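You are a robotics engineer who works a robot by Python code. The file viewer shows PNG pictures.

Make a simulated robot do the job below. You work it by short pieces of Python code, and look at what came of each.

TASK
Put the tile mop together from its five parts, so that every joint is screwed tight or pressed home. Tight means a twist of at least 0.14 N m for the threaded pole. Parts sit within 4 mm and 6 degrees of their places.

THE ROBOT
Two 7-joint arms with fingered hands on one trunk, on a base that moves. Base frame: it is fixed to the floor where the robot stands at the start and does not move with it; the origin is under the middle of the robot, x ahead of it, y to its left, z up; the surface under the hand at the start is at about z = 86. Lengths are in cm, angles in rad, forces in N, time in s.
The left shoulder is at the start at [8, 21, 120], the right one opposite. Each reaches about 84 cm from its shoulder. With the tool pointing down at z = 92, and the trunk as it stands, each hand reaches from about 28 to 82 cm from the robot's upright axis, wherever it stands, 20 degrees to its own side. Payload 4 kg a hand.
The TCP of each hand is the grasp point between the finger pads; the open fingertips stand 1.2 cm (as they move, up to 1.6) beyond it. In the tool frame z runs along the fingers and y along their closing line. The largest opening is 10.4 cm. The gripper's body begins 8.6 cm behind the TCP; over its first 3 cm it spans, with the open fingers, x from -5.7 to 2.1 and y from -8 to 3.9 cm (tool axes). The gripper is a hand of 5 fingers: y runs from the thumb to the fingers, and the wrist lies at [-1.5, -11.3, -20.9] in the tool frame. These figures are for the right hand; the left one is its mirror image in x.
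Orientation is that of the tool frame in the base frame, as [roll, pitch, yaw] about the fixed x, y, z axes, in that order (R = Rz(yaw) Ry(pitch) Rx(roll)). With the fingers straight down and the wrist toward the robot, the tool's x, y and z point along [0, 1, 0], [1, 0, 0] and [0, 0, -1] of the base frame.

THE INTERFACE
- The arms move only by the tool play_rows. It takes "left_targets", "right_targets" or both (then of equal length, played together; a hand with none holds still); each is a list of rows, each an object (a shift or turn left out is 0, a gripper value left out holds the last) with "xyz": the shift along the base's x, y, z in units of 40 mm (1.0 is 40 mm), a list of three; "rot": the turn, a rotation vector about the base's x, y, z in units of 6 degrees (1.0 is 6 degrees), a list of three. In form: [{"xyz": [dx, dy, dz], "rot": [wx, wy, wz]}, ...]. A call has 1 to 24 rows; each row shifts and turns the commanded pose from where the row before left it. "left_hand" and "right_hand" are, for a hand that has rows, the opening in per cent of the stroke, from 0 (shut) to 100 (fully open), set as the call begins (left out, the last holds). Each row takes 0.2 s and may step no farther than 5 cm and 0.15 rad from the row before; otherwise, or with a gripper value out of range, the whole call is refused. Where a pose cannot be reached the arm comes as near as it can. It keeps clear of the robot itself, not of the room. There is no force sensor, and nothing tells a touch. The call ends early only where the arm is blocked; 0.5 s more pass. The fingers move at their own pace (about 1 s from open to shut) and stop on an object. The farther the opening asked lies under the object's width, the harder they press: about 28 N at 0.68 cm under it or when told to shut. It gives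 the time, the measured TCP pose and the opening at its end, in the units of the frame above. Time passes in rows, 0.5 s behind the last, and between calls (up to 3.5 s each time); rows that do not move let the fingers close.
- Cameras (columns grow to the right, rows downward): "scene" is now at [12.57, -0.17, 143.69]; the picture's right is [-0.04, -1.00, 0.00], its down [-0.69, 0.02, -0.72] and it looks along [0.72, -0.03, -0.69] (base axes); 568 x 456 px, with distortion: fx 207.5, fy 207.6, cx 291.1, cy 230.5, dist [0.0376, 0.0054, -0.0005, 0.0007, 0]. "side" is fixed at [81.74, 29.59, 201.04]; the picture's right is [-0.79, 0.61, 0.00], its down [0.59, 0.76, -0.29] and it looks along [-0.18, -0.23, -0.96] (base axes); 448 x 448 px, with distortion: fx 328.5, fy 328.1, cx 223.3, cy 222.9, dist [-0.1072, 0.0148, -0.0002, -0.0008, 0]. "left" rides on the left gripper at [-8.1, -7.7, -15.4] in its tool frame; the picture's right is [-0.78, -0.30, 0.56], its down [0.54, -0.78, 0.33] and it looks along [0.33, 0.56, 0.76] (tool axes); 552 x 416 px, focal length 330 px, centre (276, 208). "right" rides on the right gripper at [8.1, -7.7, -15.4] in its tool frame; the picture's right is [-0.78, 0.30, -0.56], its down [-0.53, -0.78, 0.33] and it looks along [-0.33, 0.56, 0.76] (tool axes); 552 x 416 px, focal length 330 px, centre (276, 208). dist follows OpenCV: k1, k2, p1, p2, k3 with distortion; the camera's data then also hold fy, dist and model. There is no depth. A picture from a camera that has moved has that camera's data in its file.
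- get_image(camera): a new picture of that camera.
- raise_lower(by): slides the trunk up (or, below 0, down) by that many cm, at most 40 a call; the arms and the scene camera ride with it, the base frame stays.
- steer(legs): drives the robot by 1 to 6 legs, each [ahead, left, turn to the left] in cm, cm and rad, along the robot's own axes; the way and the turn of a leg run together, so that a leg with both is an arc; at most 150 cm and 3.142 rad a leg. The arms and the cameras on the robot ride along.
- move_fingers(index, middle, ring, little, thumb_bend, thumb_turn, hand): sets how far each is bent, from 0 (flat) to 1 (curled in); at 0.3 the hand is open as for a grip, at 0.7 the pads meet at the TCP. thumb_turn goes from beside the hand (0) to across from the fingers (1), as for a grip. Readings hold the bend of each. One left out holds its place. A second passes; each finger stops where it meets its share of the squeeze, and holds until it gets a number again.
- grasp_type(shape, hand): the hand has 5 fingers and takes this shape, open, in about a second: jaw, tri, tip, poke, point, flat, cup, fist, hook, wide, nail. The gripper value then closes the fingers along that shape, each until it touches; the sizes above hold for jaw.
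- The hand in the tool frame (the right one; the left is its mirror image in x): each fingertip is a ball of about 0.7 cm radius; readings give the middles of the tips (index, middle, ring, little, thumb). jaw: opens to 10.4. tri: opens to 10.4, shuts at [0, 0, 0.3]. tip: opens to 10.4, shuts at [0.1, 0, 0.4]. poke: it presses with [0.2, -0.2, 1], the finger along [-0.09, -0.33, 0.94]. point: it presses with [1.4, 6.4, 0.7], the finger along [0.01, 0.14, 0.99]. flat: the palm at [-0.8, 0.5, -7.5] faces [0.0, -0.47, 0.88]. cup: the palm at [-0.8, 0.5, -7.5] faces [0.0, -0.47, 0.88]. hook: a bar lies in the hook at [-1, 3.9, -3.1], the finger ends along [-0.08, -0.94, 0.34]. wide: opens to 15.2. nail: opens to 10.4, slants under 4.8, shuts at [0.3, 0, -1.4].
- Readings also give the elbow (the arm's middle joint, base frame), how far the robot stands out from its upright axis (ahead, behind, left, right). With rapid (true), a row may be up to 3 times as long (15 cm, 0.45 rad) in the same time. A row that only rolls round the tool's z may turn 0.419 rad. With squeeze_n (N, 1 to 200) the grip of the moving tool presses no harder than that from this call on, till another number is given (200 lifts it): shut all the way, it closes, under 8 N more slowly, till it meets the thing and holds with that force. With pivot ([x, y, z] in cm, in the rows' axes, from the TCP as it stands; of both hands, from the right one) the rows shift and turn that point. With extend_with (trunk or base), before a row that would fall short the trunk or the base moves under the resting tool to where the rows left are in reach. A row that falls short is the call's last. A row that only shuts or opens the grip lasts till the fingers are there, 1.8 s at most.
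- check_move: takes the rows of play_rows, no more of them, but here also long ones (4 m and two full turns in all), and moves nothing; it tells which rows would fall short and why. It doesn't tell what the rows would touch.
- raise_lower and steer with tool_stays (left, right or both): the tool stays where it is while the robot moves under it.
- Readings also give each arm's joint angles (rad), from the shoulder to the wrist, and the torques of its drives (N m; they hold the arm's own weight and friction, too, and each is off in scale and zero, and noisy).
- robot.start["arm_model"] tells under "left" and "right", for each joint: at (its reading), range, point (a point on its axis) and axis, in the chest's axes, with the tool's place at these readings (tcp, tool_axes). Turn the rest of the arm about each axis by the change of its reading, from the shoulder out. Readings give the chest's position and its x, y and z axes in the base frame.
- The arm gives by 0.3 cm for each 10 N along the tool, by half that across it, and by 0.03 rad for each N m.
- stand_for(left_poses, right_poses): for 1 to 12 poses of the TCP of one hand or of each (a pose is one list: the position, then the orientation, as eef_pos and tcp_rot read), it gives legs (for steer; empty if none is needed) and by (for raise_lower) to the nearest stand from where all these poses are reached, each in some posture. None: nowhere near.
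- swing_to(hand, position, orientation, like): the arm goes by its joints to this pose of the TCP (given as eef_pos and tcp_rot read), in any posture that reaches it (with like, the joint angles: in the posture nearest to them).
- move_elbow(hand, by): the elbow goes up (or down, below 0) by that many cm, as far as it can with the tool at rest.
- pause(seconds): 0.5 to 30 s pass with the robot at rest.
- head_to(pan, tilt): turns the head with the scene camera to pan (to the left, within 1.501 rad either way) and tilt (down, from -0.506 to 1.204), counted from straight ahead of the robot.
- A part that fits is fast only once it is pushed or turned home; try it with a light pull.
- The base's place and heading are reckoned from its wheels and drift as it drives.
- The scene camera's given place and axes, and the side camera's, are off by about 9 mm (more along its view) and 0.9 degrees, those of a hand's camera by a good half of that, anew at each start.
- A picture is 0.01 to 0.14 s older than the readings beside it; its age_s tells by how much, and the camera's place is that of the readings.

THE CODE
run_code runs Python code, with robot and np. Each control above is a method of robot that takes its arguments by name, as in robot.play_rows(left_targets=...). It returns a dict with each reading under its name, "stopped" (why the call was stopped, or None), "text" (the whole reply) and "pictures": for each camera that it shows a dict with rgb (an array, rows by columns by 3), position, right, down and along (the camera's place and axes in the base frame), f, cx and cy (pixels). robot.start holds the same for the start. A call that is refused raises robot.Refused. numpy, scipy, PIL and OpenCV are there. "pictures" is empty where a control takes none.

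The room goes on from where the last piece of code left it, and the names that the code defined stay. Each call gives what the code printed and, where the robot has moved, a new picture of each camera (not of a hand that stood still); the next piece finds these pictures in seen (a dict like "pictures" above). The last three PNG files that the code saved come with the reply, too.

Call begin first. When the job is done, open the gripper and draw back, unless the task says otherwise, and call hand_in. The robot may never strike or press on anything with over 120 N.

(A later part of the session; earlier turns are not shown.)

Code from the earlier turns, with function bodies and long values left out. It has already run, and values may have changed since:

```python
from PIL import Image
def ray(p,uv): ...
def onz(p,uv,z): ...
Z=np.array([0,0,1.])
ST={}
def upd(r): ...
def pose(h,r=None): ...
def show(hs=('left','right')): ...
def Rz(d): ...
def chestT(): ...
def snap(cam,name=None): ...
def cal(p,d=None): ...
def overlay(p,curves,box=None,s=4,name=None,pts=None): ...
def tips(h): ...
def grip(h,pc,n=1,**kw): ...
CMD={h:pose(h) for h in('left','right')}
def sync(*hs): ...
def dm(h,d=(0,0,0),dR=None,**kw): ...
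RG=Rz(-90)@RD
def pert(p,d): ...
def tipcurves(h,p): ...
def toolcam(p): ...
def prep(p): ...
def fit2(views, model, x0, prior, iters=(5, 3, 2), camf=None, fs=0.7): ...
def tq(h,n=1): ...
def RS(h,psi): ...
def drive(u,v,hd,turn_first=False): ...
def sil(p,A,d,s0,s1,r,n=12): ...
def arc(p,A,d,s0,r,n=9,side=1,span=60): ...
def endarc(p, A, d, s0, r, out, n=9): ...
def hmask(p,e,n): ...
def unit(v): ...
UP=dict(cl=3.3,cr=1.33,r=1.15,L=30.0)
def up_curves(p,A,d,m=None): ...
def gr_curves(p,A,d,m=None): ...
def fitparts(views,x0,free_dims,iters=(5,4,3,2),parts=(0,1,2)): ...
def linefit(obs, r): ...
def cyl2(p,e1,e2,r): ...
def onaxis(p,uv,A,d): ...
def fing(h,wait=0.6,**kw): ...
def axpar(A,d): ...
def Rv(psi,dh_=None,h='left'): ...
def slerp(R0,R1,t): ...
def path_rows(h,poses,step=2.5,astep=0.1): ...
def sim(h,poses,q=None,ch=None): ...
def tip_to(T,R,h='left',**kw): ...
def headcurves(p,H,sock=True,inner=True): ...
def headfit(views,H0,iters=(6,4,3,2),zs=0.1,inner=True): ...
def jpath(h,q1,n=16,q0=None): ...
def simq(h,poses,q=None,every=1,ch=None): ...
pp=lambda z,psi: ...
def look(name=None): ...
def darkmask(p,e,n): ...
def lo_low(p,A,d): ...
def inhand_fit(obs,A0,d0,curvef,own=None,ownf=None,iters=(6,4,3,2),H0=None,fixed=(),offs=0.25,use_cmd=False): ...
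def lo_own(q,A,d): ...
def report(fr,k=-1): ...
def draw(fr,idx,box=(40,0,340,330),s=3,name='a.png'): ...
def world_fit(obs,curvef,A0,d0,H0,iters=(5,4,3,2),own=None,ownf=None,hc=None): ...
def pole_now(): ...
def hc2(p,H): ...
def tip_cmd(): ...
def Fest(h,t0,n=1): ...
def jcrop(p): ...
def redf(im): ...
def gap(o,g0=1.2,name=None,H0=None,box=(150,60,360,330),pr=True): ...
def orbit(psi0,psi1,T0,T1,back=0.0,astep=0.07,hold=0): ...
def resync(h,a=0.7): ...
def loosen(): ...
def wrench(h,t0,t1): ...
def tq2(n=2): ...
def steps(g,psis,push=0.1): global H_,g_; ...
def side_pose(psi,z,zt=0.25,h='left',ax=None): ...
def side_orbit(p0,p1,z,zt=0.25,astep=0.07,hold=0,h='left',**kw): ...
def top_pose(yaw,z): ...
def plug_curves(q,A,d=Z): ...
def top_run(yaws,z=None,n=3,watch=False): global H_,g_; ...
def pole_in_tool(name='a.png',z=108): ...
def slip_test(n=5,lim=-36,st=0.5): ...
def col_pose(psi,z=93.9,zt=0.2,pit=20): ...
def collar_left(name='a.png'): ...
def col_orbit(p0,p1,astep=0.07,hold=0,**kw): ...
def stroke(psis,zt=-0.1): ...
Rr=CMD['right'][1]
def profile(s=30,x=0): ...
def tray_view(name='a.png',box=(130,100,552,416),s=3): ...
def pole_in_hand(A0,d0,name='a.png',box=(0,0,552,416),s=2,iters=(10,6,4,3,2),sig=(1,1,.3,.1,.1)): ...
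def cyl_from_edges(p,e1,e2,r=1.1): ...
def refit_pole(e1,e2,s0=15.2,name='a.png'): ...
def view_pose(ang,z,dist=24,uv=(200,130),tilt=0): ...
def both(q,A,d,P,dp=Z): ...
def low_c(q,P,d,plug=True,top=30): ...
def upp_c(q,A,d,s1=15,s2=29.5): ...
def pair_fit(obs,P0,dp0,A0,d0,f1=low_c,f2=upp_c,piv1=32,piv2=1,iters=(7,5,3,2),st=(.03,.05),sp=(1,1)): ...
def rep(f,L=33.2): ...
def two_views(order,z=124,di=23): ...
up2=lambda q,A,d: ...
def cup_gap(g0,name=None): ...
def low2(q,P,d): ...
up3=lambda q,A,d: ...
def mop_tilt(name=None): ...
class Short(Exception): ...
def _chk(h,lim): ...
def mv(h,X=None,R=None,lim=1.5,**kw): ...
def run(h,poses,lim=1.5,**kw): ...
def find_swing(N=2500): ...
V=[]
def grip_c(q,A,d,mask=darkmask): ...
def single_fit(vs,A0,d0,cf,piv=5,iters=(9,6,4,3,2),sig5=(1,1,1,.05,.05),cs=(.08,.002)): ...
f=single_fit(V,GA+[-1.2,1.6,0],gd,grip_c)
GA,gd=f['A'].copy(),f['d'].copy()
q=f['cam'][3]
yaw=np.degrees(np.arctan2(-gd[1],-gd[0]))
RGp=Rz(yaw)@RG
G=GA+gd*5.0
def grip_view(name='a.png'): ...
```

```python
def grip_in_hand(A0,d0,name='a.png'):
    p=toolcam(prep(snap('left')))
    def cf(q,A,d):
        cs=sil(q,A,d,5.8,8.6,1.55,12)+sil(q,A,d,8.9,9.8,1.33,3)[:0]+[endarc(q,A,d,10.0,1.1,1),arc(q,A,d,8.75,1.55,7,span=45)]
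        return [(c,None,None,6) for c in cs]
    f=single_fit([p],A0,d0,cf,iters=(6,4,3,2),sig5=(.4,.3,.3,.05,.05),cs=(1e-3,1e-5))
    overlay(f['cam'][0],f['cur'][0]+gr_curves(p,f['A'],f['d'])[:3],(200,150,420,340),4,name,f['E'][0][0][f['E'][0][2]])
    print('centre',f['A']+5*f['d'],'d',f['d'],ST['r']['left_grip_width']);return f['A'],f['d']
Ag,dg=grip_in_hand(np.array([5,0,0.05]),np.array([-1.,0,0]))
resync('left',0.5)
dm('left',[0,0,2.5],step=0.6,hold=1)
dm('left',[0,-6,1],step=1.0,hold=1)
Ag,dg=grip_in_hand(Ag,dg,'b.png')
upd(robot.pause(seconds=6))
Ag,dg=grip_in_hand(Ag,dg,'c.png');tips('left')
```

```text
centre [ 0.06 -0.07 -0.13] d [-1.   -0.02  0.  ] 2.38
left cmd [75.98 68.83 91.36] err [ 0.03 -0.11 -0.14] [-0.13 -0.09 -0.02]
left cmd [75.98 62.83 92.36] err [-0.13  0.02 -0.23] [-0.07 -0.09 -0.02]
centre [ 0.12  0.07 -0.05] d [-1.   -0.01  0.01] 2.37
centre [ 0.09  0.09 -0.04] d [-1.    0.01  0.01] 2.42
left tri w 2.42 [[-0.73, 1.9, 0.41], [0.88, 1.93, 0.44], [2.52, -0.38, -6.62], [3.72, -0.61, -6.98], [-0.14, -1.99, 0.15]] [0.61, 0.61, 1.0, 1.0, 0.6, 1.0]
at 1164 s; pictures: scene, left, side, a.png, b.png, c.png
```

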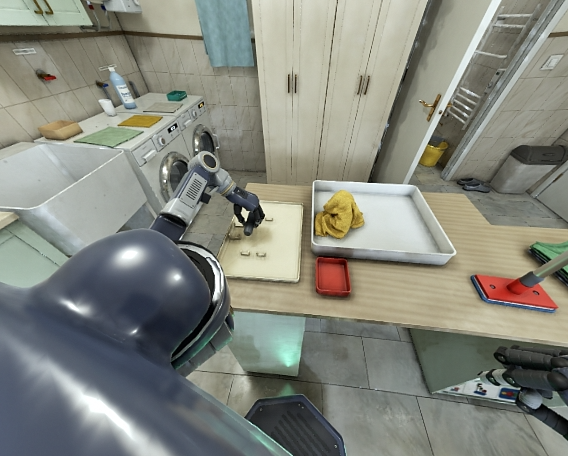

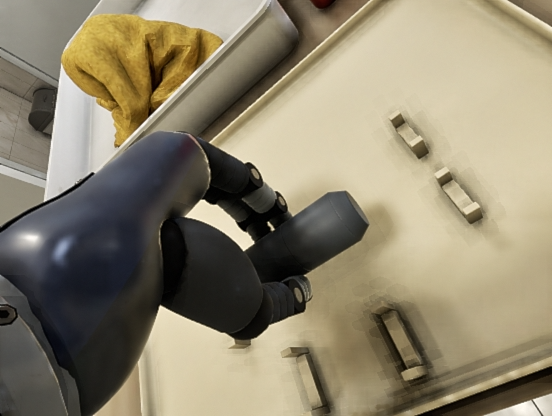

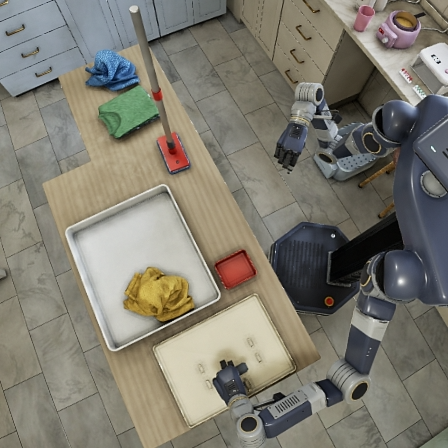

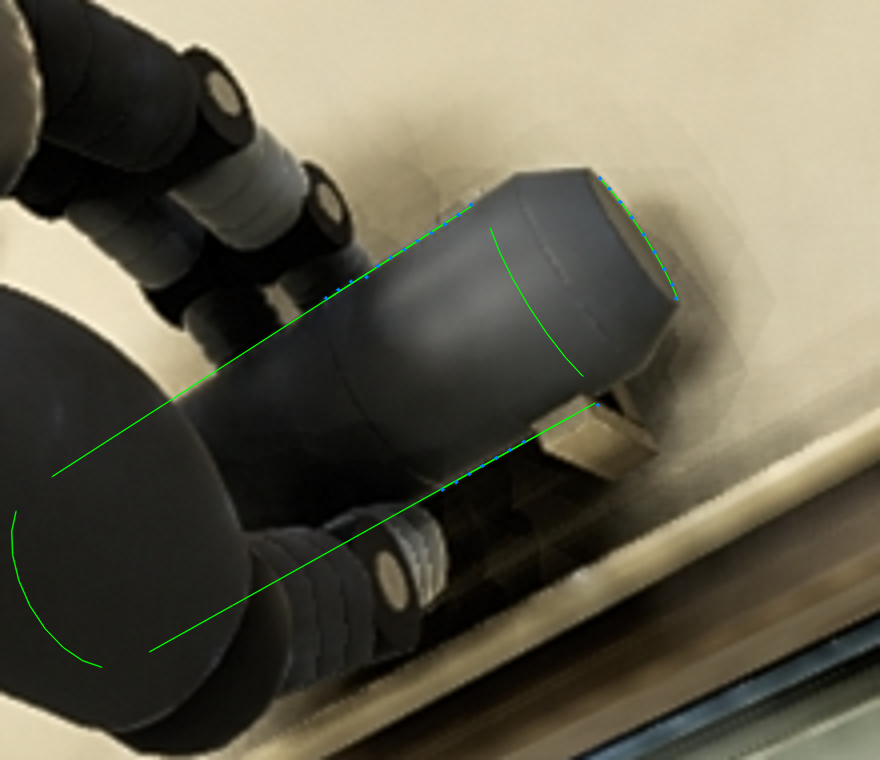

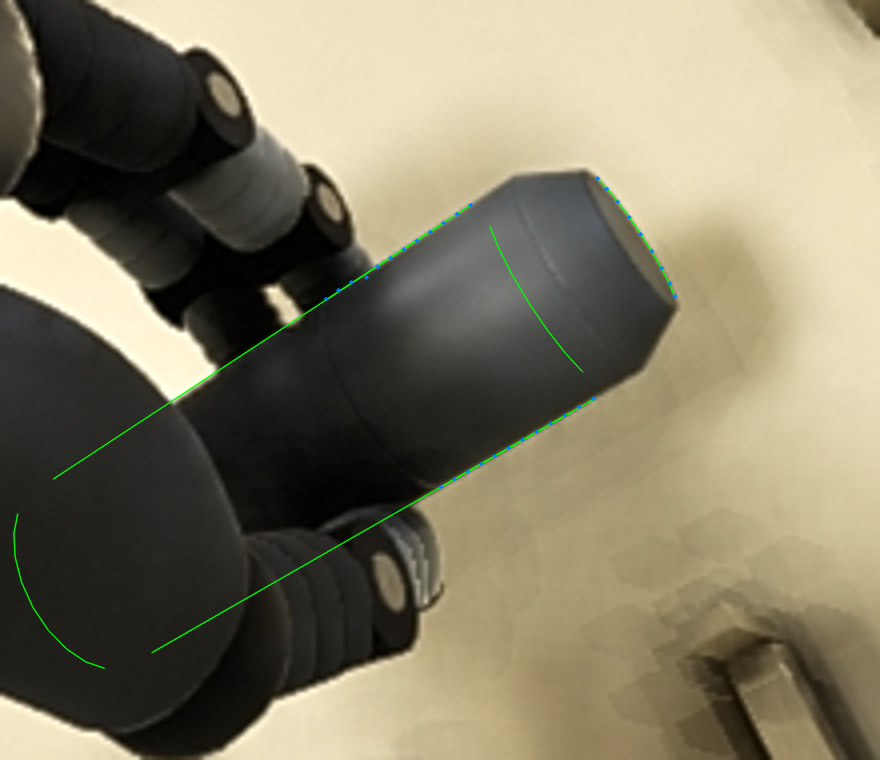

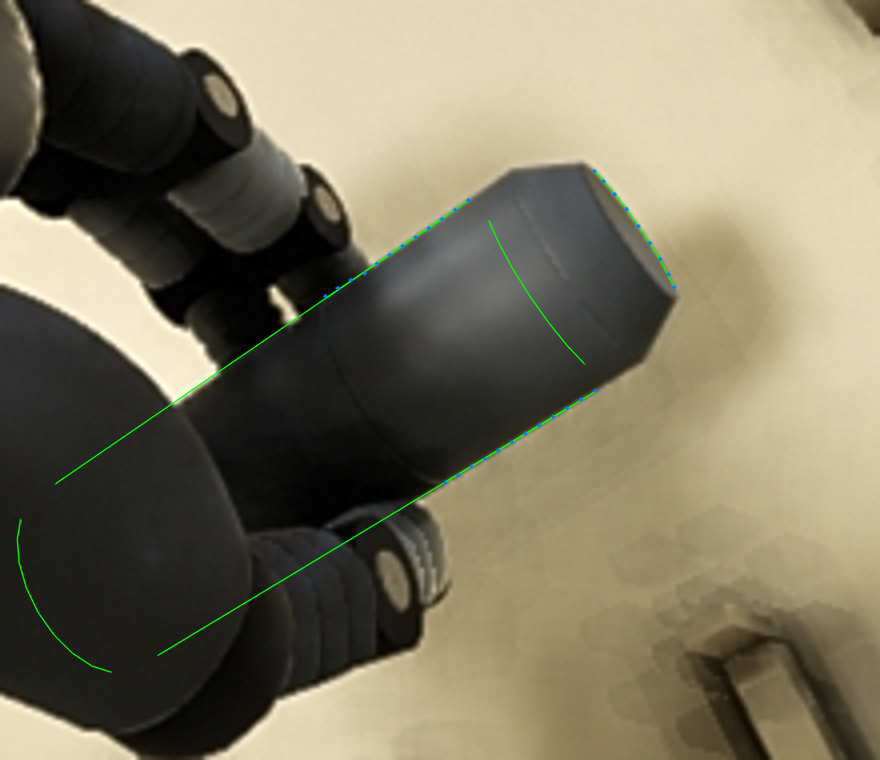

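```python
Ah=Ag.copy();dh=np.array([-1.,0,0])
X0,R0=CMD['left'];R1=RS('left',-70)
ps=[(X0+(np.array([75,48,110.])-X0)*t,slerp(R0,R1,t)) for t in np.linspace(0,1,6)[1:]]
q=sim('left',ps)
c,Rh=chestT();ch2=(np.array([10.8,-19.3,146.4]),np.eye(3))
for psi in(-20,-35,-50,-65,-80):
    print(psi);sim('left',[([63.3,-18.4,157],RS('left',psi)),([63.3,-18.4,150],RS('left',psi))],q=np.array([0.5,0.8,-0.8,1.8,1.5,-0.3,0.]),ch=ch2)
```

```text
[75.78 59.87 95.88] q [ 1.39  1.08 -0.89  0.98  1.7  -1.68 -1.1 ] e 0.00 elb [ 47.17  75.41 104.97] wr [ 76.26  77.12 112.34]
[75.59 56.9  99.41] q [ 1.45  0.95 -0.81  1.09  1.82 -1.57 -0.72] e 0.00 elb [ 44.62  74.6  101.74] wr [ 73.24  77.99 110.29]
[ 75.39  53.93 102.94] q [ 1.54  0.75 -0.78  1.34  1.83 -1.35 -0.31] e 0.00 elb [40.6  72.3  97.43] wr [ 68.39  76.11 108.25]
[ 75.2   50.97 106.47] q [ 1.61  0.51 -0.78  1.64  1.66 -1.09  0.16] e 0.00 elb [36.27 67.71 93.39] wr [ 62.66  71.24 107.35]
[ 75.  48. 110.] q [ 1.56  0.25 -0.78  1.96  1.21 -0.86  0.78] e 0.00 elb [32.94 61.37 90.87] wr [ 57.18  63.77 108.49]
-20
[ 63.3 -18.4 157. ] q [-0.49  0.99 -0.42  1.85  2.2   1.67 -1.09] e 0.00 elb [ 40.13  -8.88 128.41] wr [ 39.76 -21.91 155.5 ]
[ 63.3 -18.4 150. ] q [-0.44  0.75 -0.49  1.9   2.13  1.58 -0.94] e 0.00 elb [ 36.25  -5.81 123.36] wr [ 39.76 -21.91 148.5 ]
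-35
[ 63.3 -18.4 157. ] q [-0.21  0.99 -0.53  2.01  2.64  1.62 -1.09] e 0.00 elb [ 42.31  -2.54 128.6 ] wr [ 39.65 -15.7  155.5 ]
[ 63.3 -18.4 150. ] q [-0.15  0.72 -0.63  2.06  2.51  1.45 -0.98] e 0.00 elb [ 37.17  -0.03 122.96] wr [ 39.65 -15.7  148.5 ]
-50
[ 63.3 -18.4 157. ] q [-0.13  0.92 -0.36  2.08 -0.12 -1.44  1.87] e 0.00 elb [ 41.1   -0.73 126.79] wr [ 41.16  -9.67 155.49]
[ 63.3 -18.4 150. ] q [-0.1   0.62 -0.42  2.14 -0.22 -1.21  1.9 ] e 0.00 elb [ 34.61   0.84 121.1 ] wr [ 41.16  -9.67 148.49]
-65
[ 63.3 -18.4 157. ] q [ 0.14  0.94 -0.41  2.05  0.38 -1.27  1.8 ] e 0.00 elb [ 41.25   5.69 127.27] wr [ 44.17  -4.23 155.49]
[ 63.3 -18.4 150. ] q [ 0.18  0.65 -0.47  2.1   0.32 -1.07  1.71] e 0.00 elb [ 34.94   5.59 121.62] wr [ 44.17  -4.24 148.49]
-80
[ 63.3 -18.4 157. ] q [ 0.39  1.   -0.52  1.91  0.89 -1.06  1.63] e 0.00 elb [ 40.62  11.81 128.89] wr [ 48.49   0.23 155.49]
[ 63.3 -18.4 150. ] q [ 0.44  0.76 -0.6   1.96  0.87 -0.94  1.47] e 0.00 elb [ 35.55  10.89 123.53] wr [ 48.49   0.23 148.49]
at 1164 s; pictures: none, as the robot has not moved
```

```python
upd(robot.raise_lower(by=4));sync()
X0,R0=CMD['left']
run('left',[(X0+(np.array([75,48,112.])-X0)*t,slerp(R0,R1,t)) for t in np.linspace(0,1,6)[1:]],astep=0.08,hold=1)
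Ag,dg=grip_in_hand(Ag,dg,'a.png')
upd(robot.raise_lower(by=22.3));sync()
mv('left',[66,38,146],RS('left',-90),astep=0.08)
show();print(ST['r']['trunk travel left (down, up)'] if 'trunk travel left (down, up)' in ST['r'] else '')
```

```text
left cmd [ 75.  48. 112.] err [-0.07  0.08 -0.01] [-0.32  0.22 -0.13]
centre [ 0.15  0.14 -0.21] d [-1.   -0.02  0.  ] 2.25
left cmd [ 66.  38. 146.] err [-0.07  0.24 -0.11] [ 0.55 -0.1  -0.01]
left pos [ 65.93  38.24 145.89] x [ 0.    0.01 -1.  ] y [ 1. -0.  0.] z [-0.   -1.   -0.01] w 2.25 
   q [1.367, 0.517, -0.724, 2.189, 1.262, -1.054, 1.182] tq [0.1, 6.44, 1.58, 2.69, 0.6, 1.29, -0.06] elb [ 39.72  66.17 119.34] bend [0.61, 0.61, 1.0, 1.0, 0.6, 1.0]
right pos [ 34.2   14.25 133.42] x [-0.69  0.72  0.08] y [0.65 0.56 0.52] z [ 0.33  0.41 -0.85] w 0.03 
   q [0.845, 0.492, -0.428, 2.14, 1.681, -1.855, -0.518] tq [-0.08, 6.78, 0.94, 1.23, 0.58, 1.09, 0.02] elb [  9.46   7.24 119.02] bend [0.71, 0.93, 0.95, 0.96, 1.0, 1.0]
t 1178.2 chest [ 13.03  41.9  146.37] hd -0.5700000000000001
[-83.9, 0.1]
at 1178 s; pictures: scene, right, left, side, a.png
```

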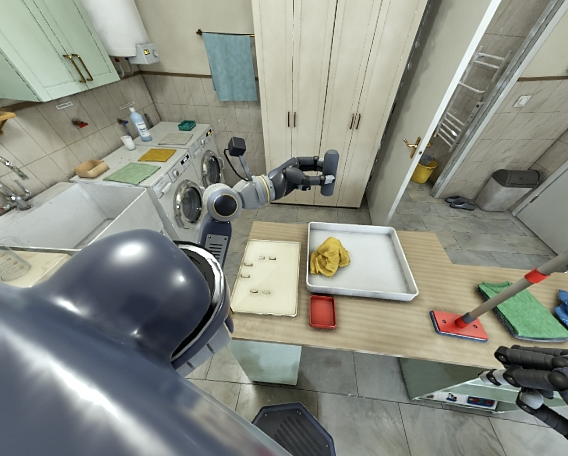

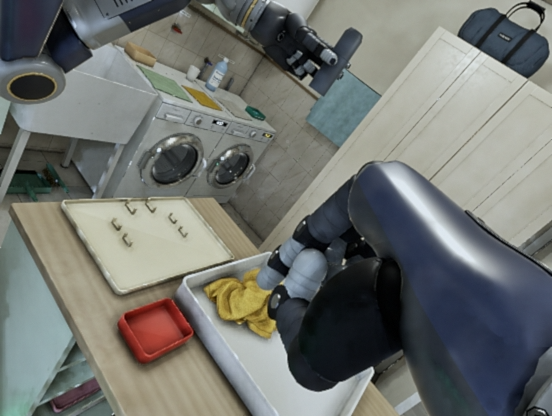

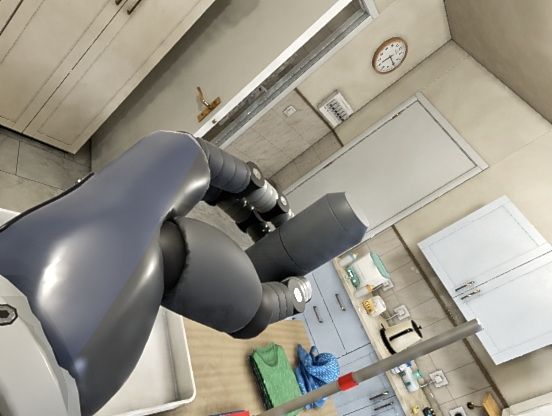

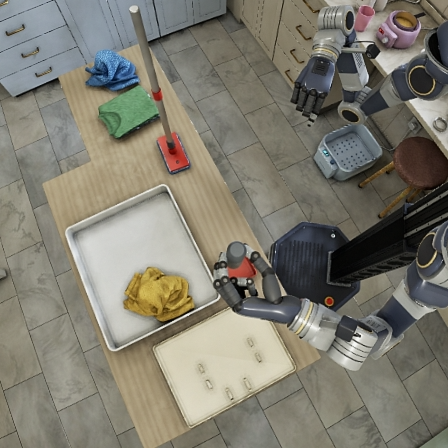

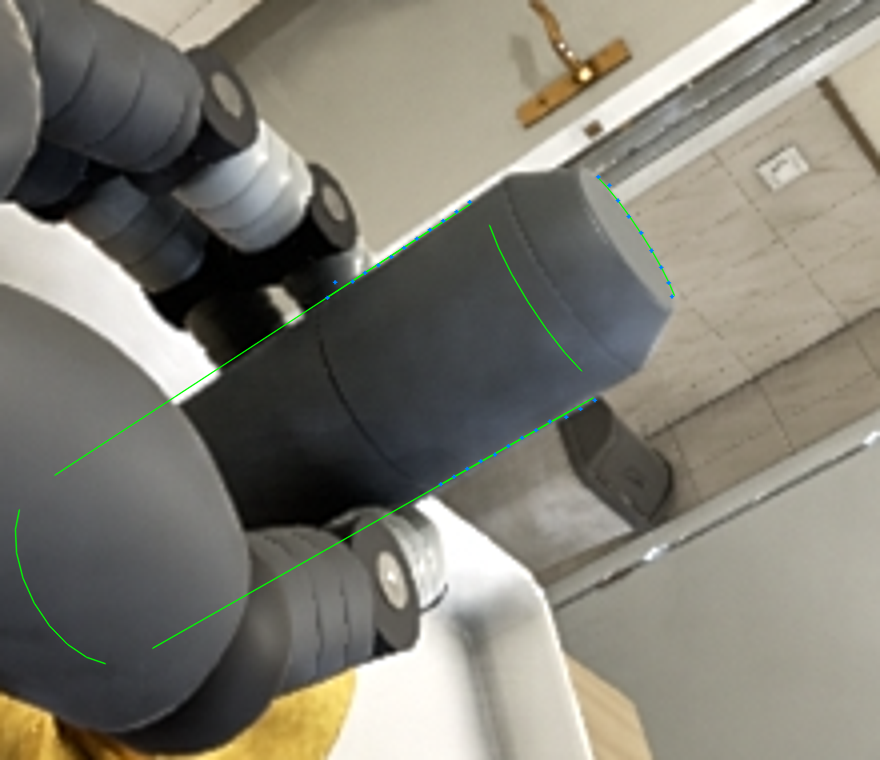

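```python
upd(robot.head_to(pan=0.0,tilt=0.45))
drive(10.5,-19.5,0,turn_first=True)
show()
Ag,dg=grip_in_hand(Ag,dg,'a.png')
for a in(-60,-30,0,15): sim('right',[view_pose(a,151,25)])
```

```text
base [ 10.7 -18.7   0.9]
left pos [ 56.82   8.1  145.93] x [-0.    0.01 -1.  ] y [0.83 0.55 0.  ] z [ 0.55 -0.83 -0.01] w 2.21 
   q [1.367, 0.515, -0.724, 2.187, 1.264, -1.054, 1.178] tq [0.4, 6.97, 1.55, 3.14, 0.61, 1.12, -0.06] elb [ 19.31  16.17 119.72] bend [0.61, 0.61, 1.0, 1.0, 0.6, 1.0]
right pos [ 43.79 -29.66 133.25] x [-0.97  0.22  0.08] y [0.23 0.82 0.52] z [ 0.05  0.52 -0.85] w 0.03 
   q [0.845, 0.492, -0.428, 2.14, 1.681, -1.855, -0.518] tq [0.48, 6.39, 1.13, 1.4, 0.56, 0.97, 0.01] elb [ 26.53 -49.23 119.37] bend [0.71, 0.93, 0.95, 0.96, 1.0, 1.0]
t 1185.0 chest [ 10.72 -18.32 146.41] hd 0.016000000000000014
centre [ 0.05  0.1  -0.22] d [-1.   -0.   -0.01] 2.21
[ 56.79 -27.89 149.25] q [ 0.47  1.29 -0.55  2.18  0.74 -1.83  0.7 ] e 0.00 elb [ 43.76 -52.73 136.57] wr [ 37.82 -36.26 161.02]
[ 62.43 -29.86 149.25] q [ 0.56  1.18 -0.38  1.75  1.26 -1.54 -0.03] e 0.00 elb [ 41.44 -53.89 133.18] wr [ 50.18 -46.61 161.02]
[ 68.3  -28.76 149.25] q [ 0.41  1.39 -0.38  1.01  1.66 -1.66 -0.71] e 0.00 elb [ 45.35 -51.32 139.3 ] wr [ 66.06 -49.38 161.02]
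[ 70.83 -27.11 149.25] q [ 0.25  1.63 -0.39  0.43  1.72 -1.83 -1.09] e 0.00 elb [ 47.78 -47.03 146.3 ] wr [ 74.   -47.61 161.02]
at 1185 s; pictures: scene, right, left, side, a.png
```

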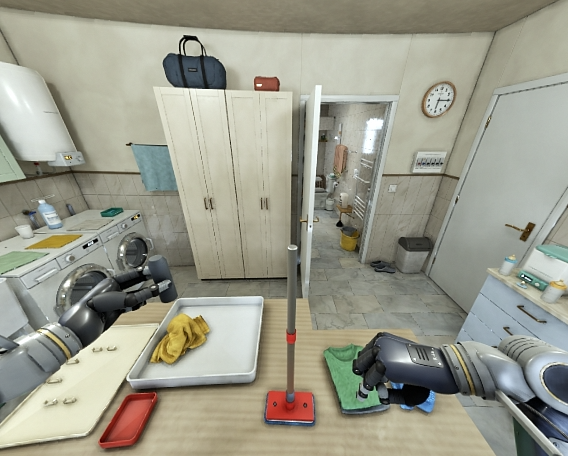

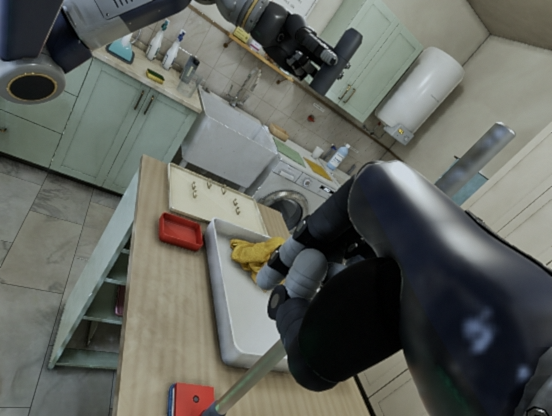

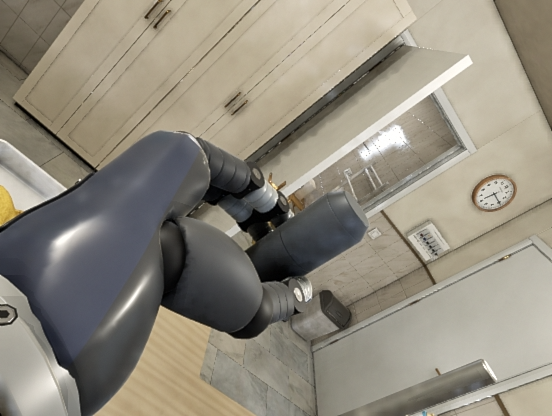

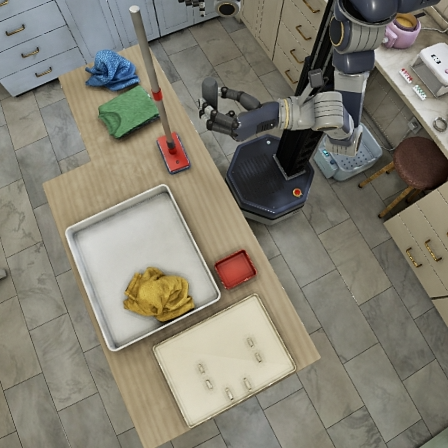

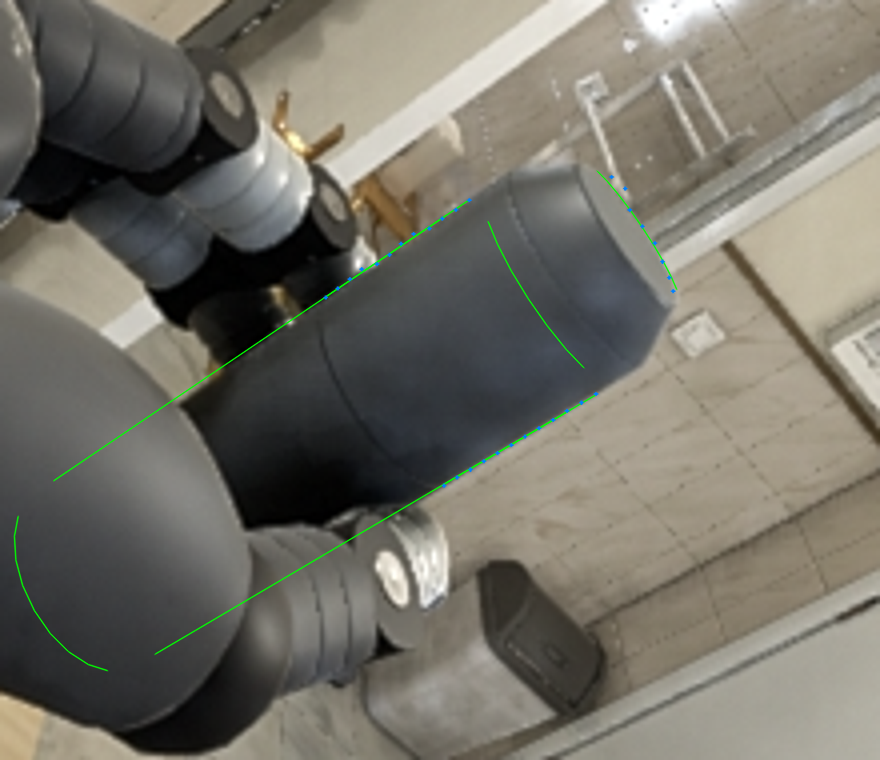

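```python
pl=cal(snap('left'));pr=cal(snap('right'));ps_=snap('scene')
rs=[ray(pl,(490,371)),ray(pr,(505,130)),ray(ps_,(292.5,247))]
Mx=sum(np.eye(3)-np.outer(d,d) for c,d in rs[:2]);bx=sum((np.eye(3)-np.outer(d,d))@c for c,d in rs[:2]);TOP=np.linalg.solve(Mx,bx);print(TOP,onz(ps_,(292.5,247),150.3))
AX=np.r_[TOP[:2],0]
assert np.linalg.norm(AX[:2]-[63.3,-18.4])<3 and abs(TOP[2]-150.3)<1
RI=RS('left',-72)
mv('left',[60,2,159],RS('left',-66),step=2.0,astep=0.08)
mv('left',AX+[0,0,158.6],RI,step=2.0,hold=1)
run('right',[(np.array([46,-34,145.]),Rz(-20)@Rr),view_pose(-55,151,27)],hold=2);VA=[-55]
OB=two_views([-55,10],z=151,di=26)
ims=[]
for o in OB:
    q=cal(o);ims.append(overlay(q,gr_curves(q,o['LX']+o['LR']@Ag,o['LR']@dg)+up_curves(q,AX+[0,0,120.1],Z),(0,0,400,416),2))
Image.fromarray(np.hstack(ims)).save('b.png');show()
```

```text
[ 63.39 -17.92 149.84] [ 62.74 -17.64 150.3 ]
left cmd [ 60.   2. 159.] err [ 0.03 -0.3   0.01] [0.09 0.06 0.16]
left cmd [ 63.39 -17.92 158.6 ] err [-0.03 -0.23 -0.23] [0.04 0.16 0.08]
right cmd [ 55.98 -28.69 149.9 ] err [-0.17 -0.23  0.01] [ 0.03  0.07 -0.06]
left pos [ 63.44 -18.38 158.44] x [-0.  0. -1.] y [0.95 0.31 0.  ] z [ 0.31 -0.95 -0.  ] w 2.27 
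   q [0.524, 1.225, -0.803, 1.969, 0.689, -0.997, 2.075] tq [0.4, 11.2, 3.85, 0.01, -0.52, 1.2, -0.07] elb [ 41.15  18.33 134.77] bend [0.61, 0.61, 1.0, 1.0, 0.6, 1.0]
right pos [ 69.85 -28.57 149.69] x [-1.    0.05  0.08] y [0.09 0.85 0.52] z [-0.05  0.53 -0.85] w 0.03 
   q [0.344, 1.534, -0.417, 0.686, 1.759, -1.77, -0.93] tq [-0.03, 16.45, 2.03, 2.3, 0.83, 0.79, -0.05] elb [ 46.98 -49.81 143.67] bend [0.71, 0.93, 0.95, 0.96, 1.0, 1.0]
t 1198.0 chest [ 10.73 -18.56 146.43] hd 0.016000000000000014
at 1198 s; pictures: scene, right, left, side, b.png
```

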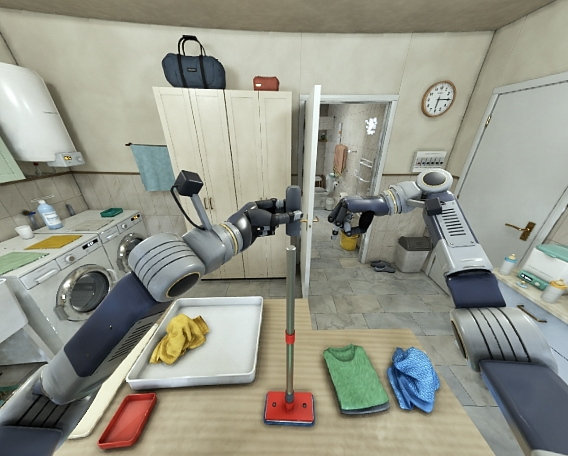

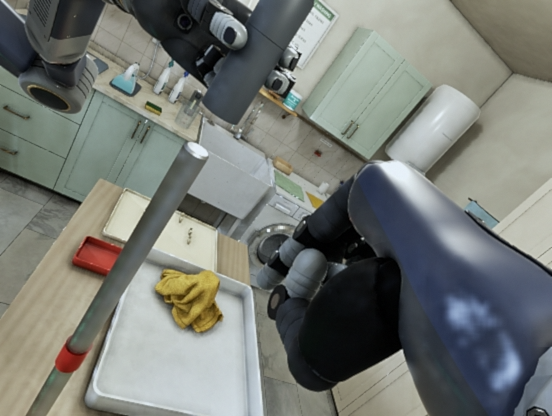

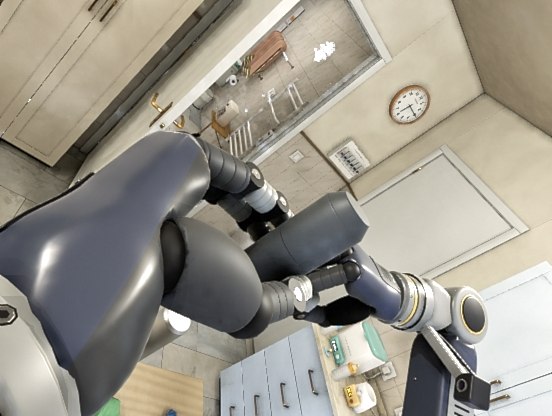

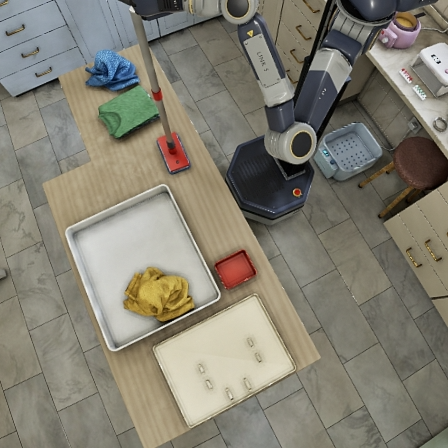

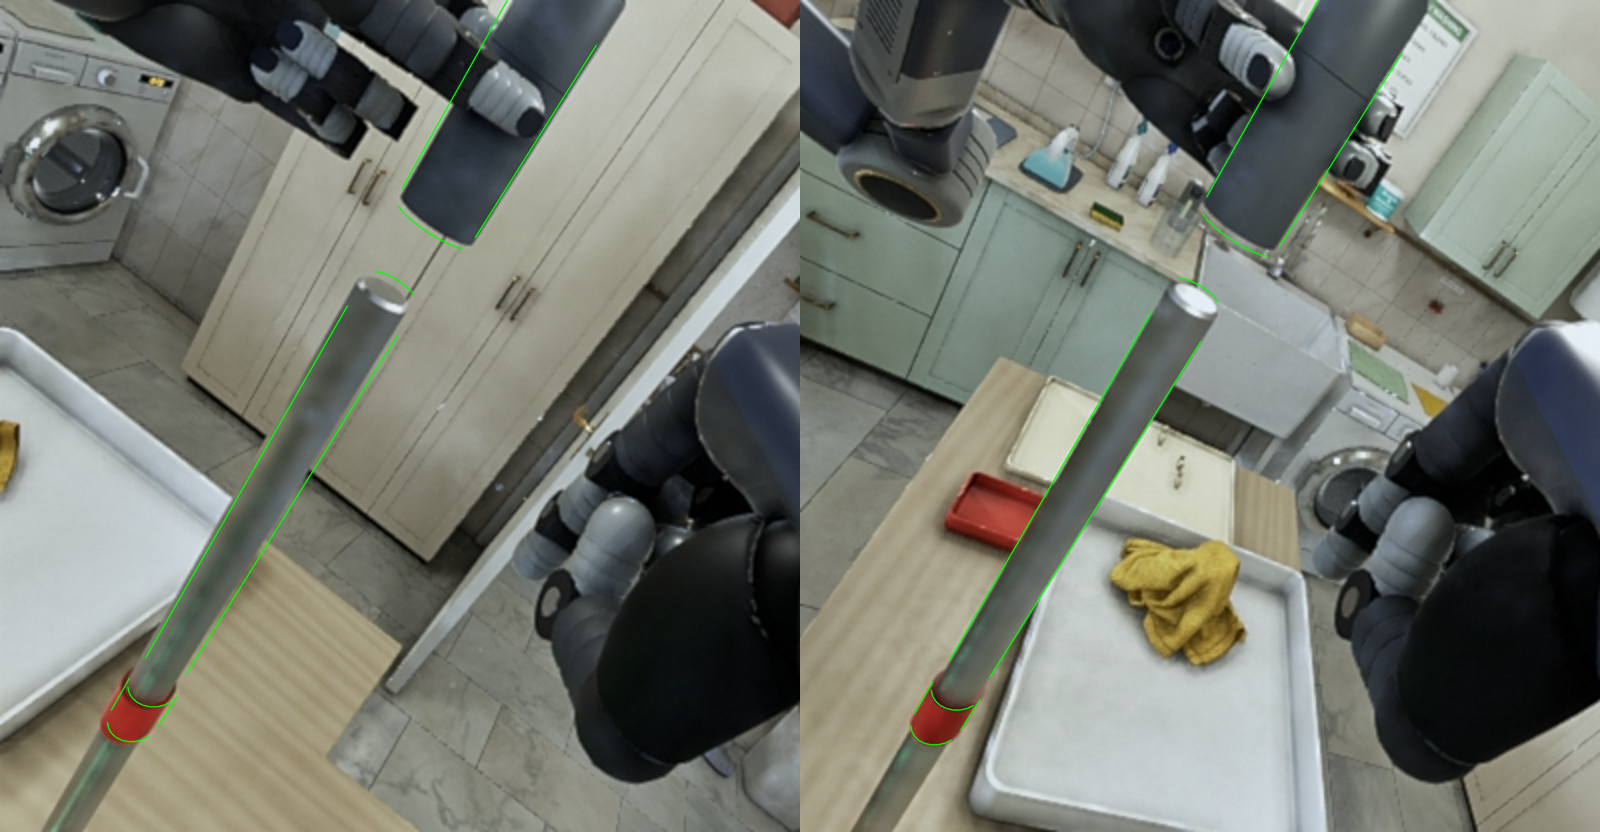

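```python
def top_c(q,A,d,end=True,s1=29.6):
    cs=sil(q,A,d,4,s1,1.1,30)+sil(q,A,d,.1,3.3,UP['cr'],4)+[endarc(q,A,d,0,UP['cr'],-1),arc(q,A,d,3.4,UP['cr'])]
    if end: cs+=[endarc(q,A,d,30.2,0.86,1)]
    return [(c,hmask,None,8) for c in cs]
def gri_c(q,A,d):
    cs=sil(q,A,d,.2,3.0,1.55,10)+sil(q,A,d,6.5,8.8,1.55,8)+[endarc(q,A,d,0,1.55,-1)]
    return [(c,darkmask2,None,8) for c in cs]
def darkmask2(p,e,n): return hmask(p,e,n)
o=OB[-1]
f=pair_fit(OB,AX+[0,0.2,120.0],Z,o['LX']+o['LR']@Ag+[0,0,.2],o['LR']@dg,f1=top_c,f2=gri_c,piv1=29,piv2=1,st=(.02,.03));rep(f,30.2)
draw(f,[0,1],(130,0,330,220),4,'a.png')
```

```text
top [ 63.48 -17.68 150.03] mouth [ 63.46 -18.03 153.6 ] mouth-top [-0.02 -0.35  3.57] tilt low [0.23 0.17] tilt up [0.29 0.2 ]
at 1198 s; pictures: a.png
```

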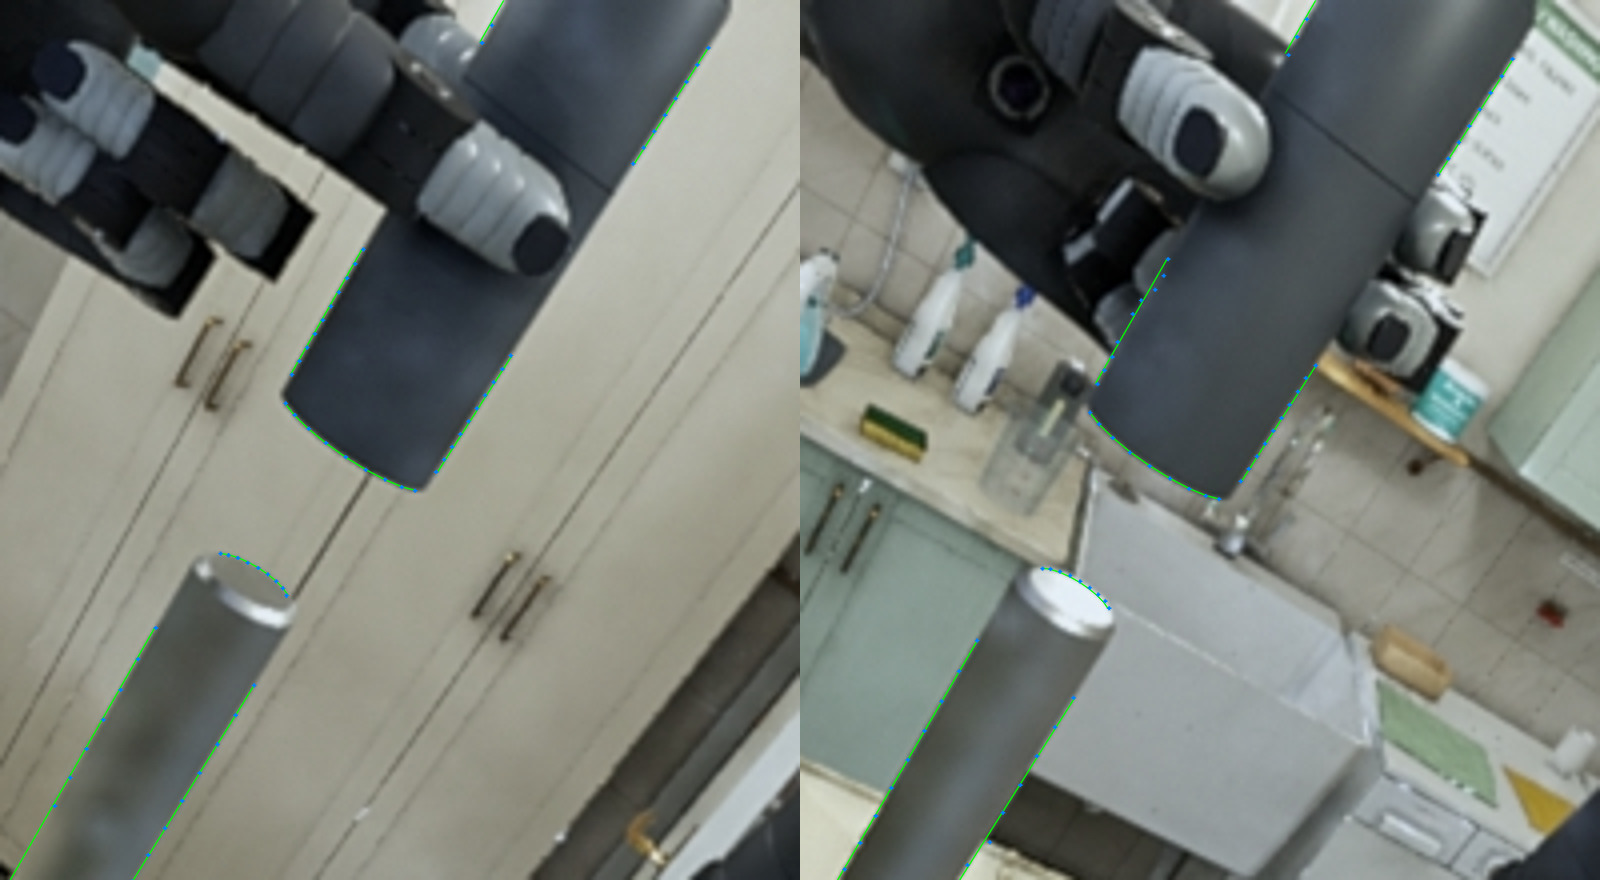

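```python
FG=f
dm('left',[0.02,0.35,-2.9],step=0.8,hold=2)
OB=two_views([10,-55],z=150,di=26)
f=pair_fit(OB,FG['P'],FG['dp'],FG['A']+[0.02,.35,-2.9],FG['d'],f1=lambda q,A,d:top_c(q,A,d,False,28.8),f2=gri_c,piv1=29,piv2=1,st=(.005,.02),sp=(.1,1),iters=(5,3,2));rep(f,30.2)
draw(f,[0,1],(130,0,330,220),4,'a.png')
```

```text
left cmd [ 63.41 -17.57 155.7 ] err [-0.12 -0.31  0.04] [0.22 0.17 0.08]
top [ 63.49 -17.7  149.96] mouth [ 63.48 -17.74 150.81] mouth-top [-0.02 -0.05  0.85] tilt low [0.31 0.14] tilt up [0.14 0.03]
at 1204 s; pictures: scene, right, left, side, a.png
```

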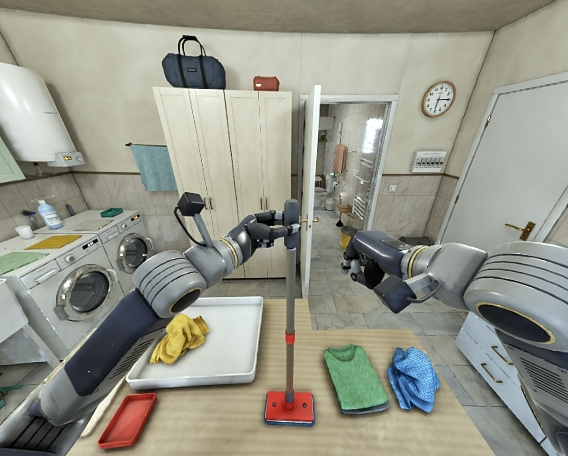

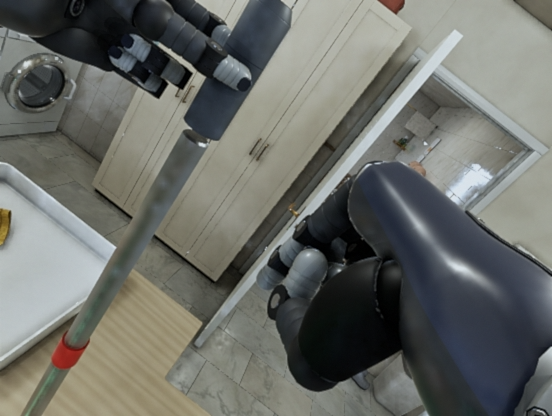

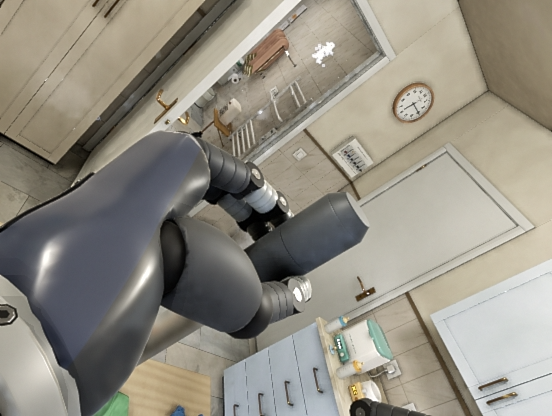

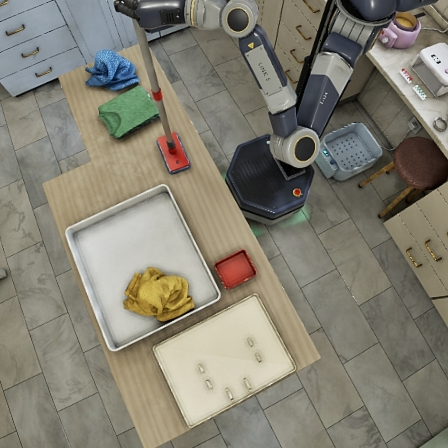

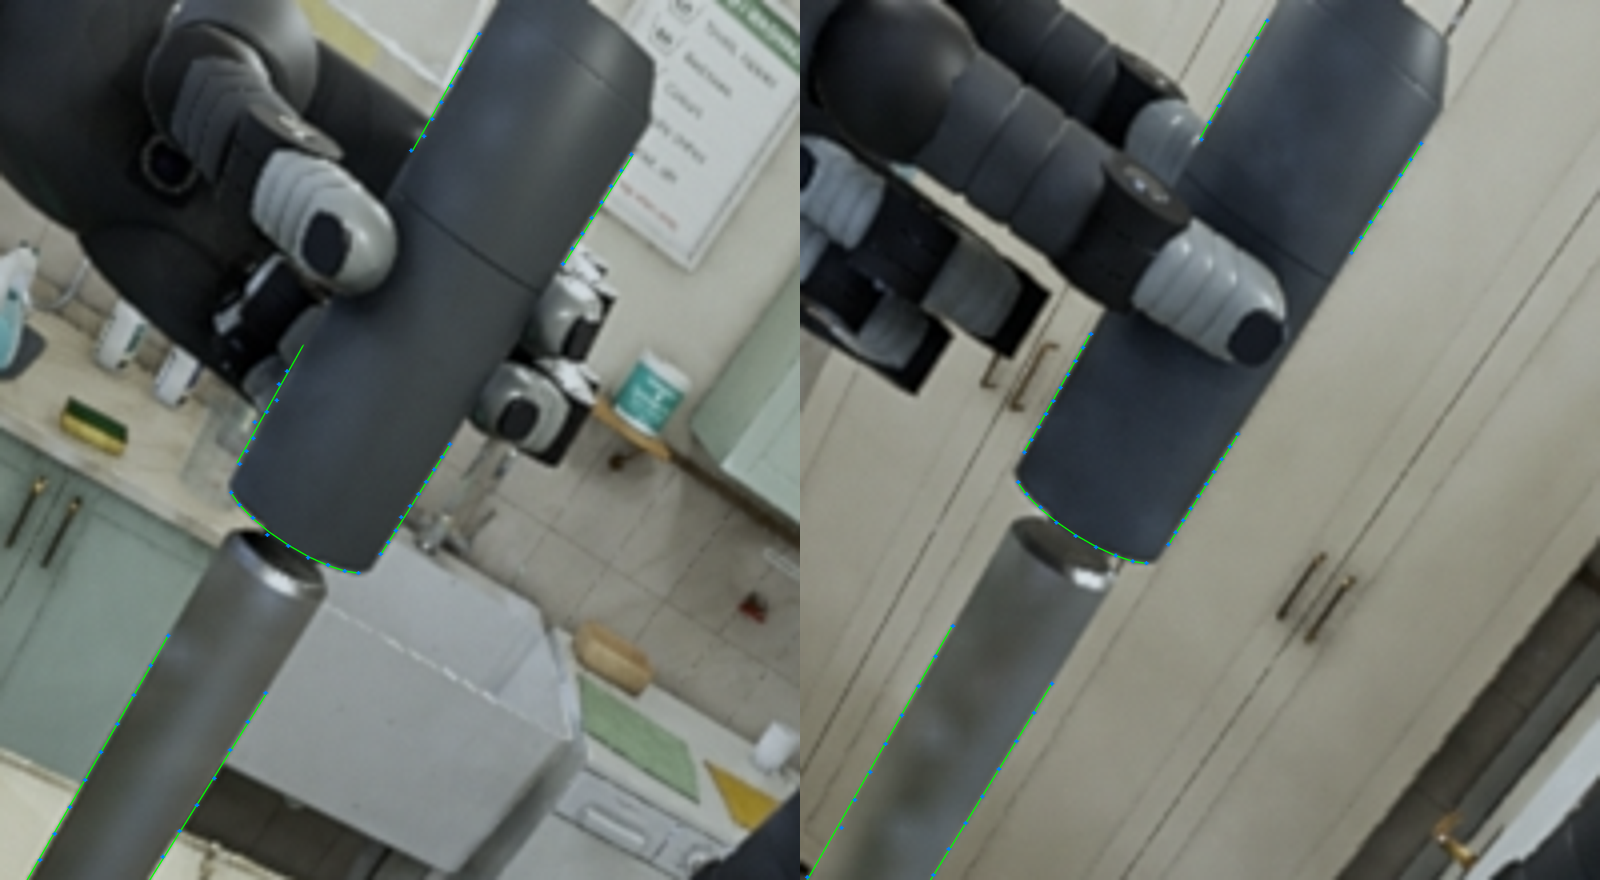

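```python
FG=f
def grip_depth(g0,name=None):
    o=look();q=cal(o)
    def mod(x,i):
        P=FG['P']+x[:3];dp=unit(FG['dp']+[x[3],x[4],0]);A=P+dp*(30.2-g0-x[5])+[x[6],x[7],0];d=unit(dp+[x[8],x[9],0])
        return top_c(q,P,dp,False,29.4-max(g0,0))+gri_c(q,A,d)
    x,s,E=fit2([q],mod,np.zeros(10),lambda x:x/np.array([.2,.2,.1,.01,.01,1,.04,.04,.01,.01]),iters=(7,5,3,2))
    if name: overlay(q,[c[0] for c in mod(x,0)],(0,0,360,416),2,name)
    return g0+x[5],np.degrees(x[3:5]),o
dm('left',[0.02,0.05,0],hold=1,q=True)
t0=tq('left',3);z0=pose('left')[0][2];zc0=CMD['left'][0][2]
g,tl,o=grip_depth(-0.85);print(g,tl);IM=[]
for k in range(12):
    dm('left',[0,0,-0.5],step=0.2,q=True);t1=tq('left',2);F=wrench('left',t0,t1)
    g,tl,o=grip_depth(g+0.4);IM.append(np.array(Image.fromarray(o['rgb']).crop((130,10,310,230)).resize((270,330),Image.BICUBIC)))
    print('cmd %.2f moved %.2f'%(CMD['left'][0][2]-zc0,pose('left')[0][2]-z0),'F',F,'depth %.2f'%g,'lean',tl)
    if F[2]<-7: break
while len(IM)%6: IM.append(IM[0]*0)
Image.fromarray(np.vstack([np.hstack(IM[i:i+6]) for i in range(0,len(IM),6)])).save('a.png');tips('left')
```

```text
-0.7425911266625427 [0.48 0.05]
cmd -0.50 moved -0.34 F [ 0.19 -0.05  0.12] depth -0.05 lean [ 0.3 -0. ]
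cmd -1.00 moved -0.78 F [-0.4   0.36 -0.31] depth 0.24 lean [ 0.33 -0.07]
cmd -1.50 moved -1.39 F [-1.24  0.81 -0.16] depth 0.74 lean [ 0.33 -0.02]
cmd -2.00 moved -1.99 F [-1.3   0.64 -0.21] depth 1.40 lean [ 0.3  -0.04]
cmd -2.50 moved -2.39 F [-1.8  1.2 -0.4] depth 1.84 lean [0.43 0.01]
cmd -3.00 moved -2.96 F [-1.58  0.91 -0.46] depth 2.43 lean [0.28 0.  ]
cmd -3.50 moved -3.54 F [-2.89  2.02 -0.33] depth 2.97 lean [ 0.24 -0.01]
cmd -4.00 moved -3.91 F [-2.01  1.09 -0.33] depth 3.38 lean [0.29 0.03]
cmd -4.50 moved -4.42 F [-2.04  0.91 -0.2 ] depth 3.89 lean [0.35 0.09]
cmd -5.00 moved -5.04 F [-2.46  1.23 -0.48] depth 4.45 lean [0.22 0.06]
cmd -5.50 moved -5.57 F [-3.67  2.55 -0.89] depth 4.94 lean [0.27 0.08]
cmd -6.00 moved -5.89 F [-4.3   2.54 -0.86] depth 5.40 lean [0.34 0.11]
left tri w 2.27 [[-0.89, 1.81, 0.4], [0.92, 1.83, 0.43], [2.52, -0.38, -6.62], [3.72, -0.61, -6.98], [-0.1, -1.87, 0.32]] [0.62, 0.62, 1.0, 1.0, 0.61, 1.0]
at 1223 s; pictures: scene, left, side, a.png
```

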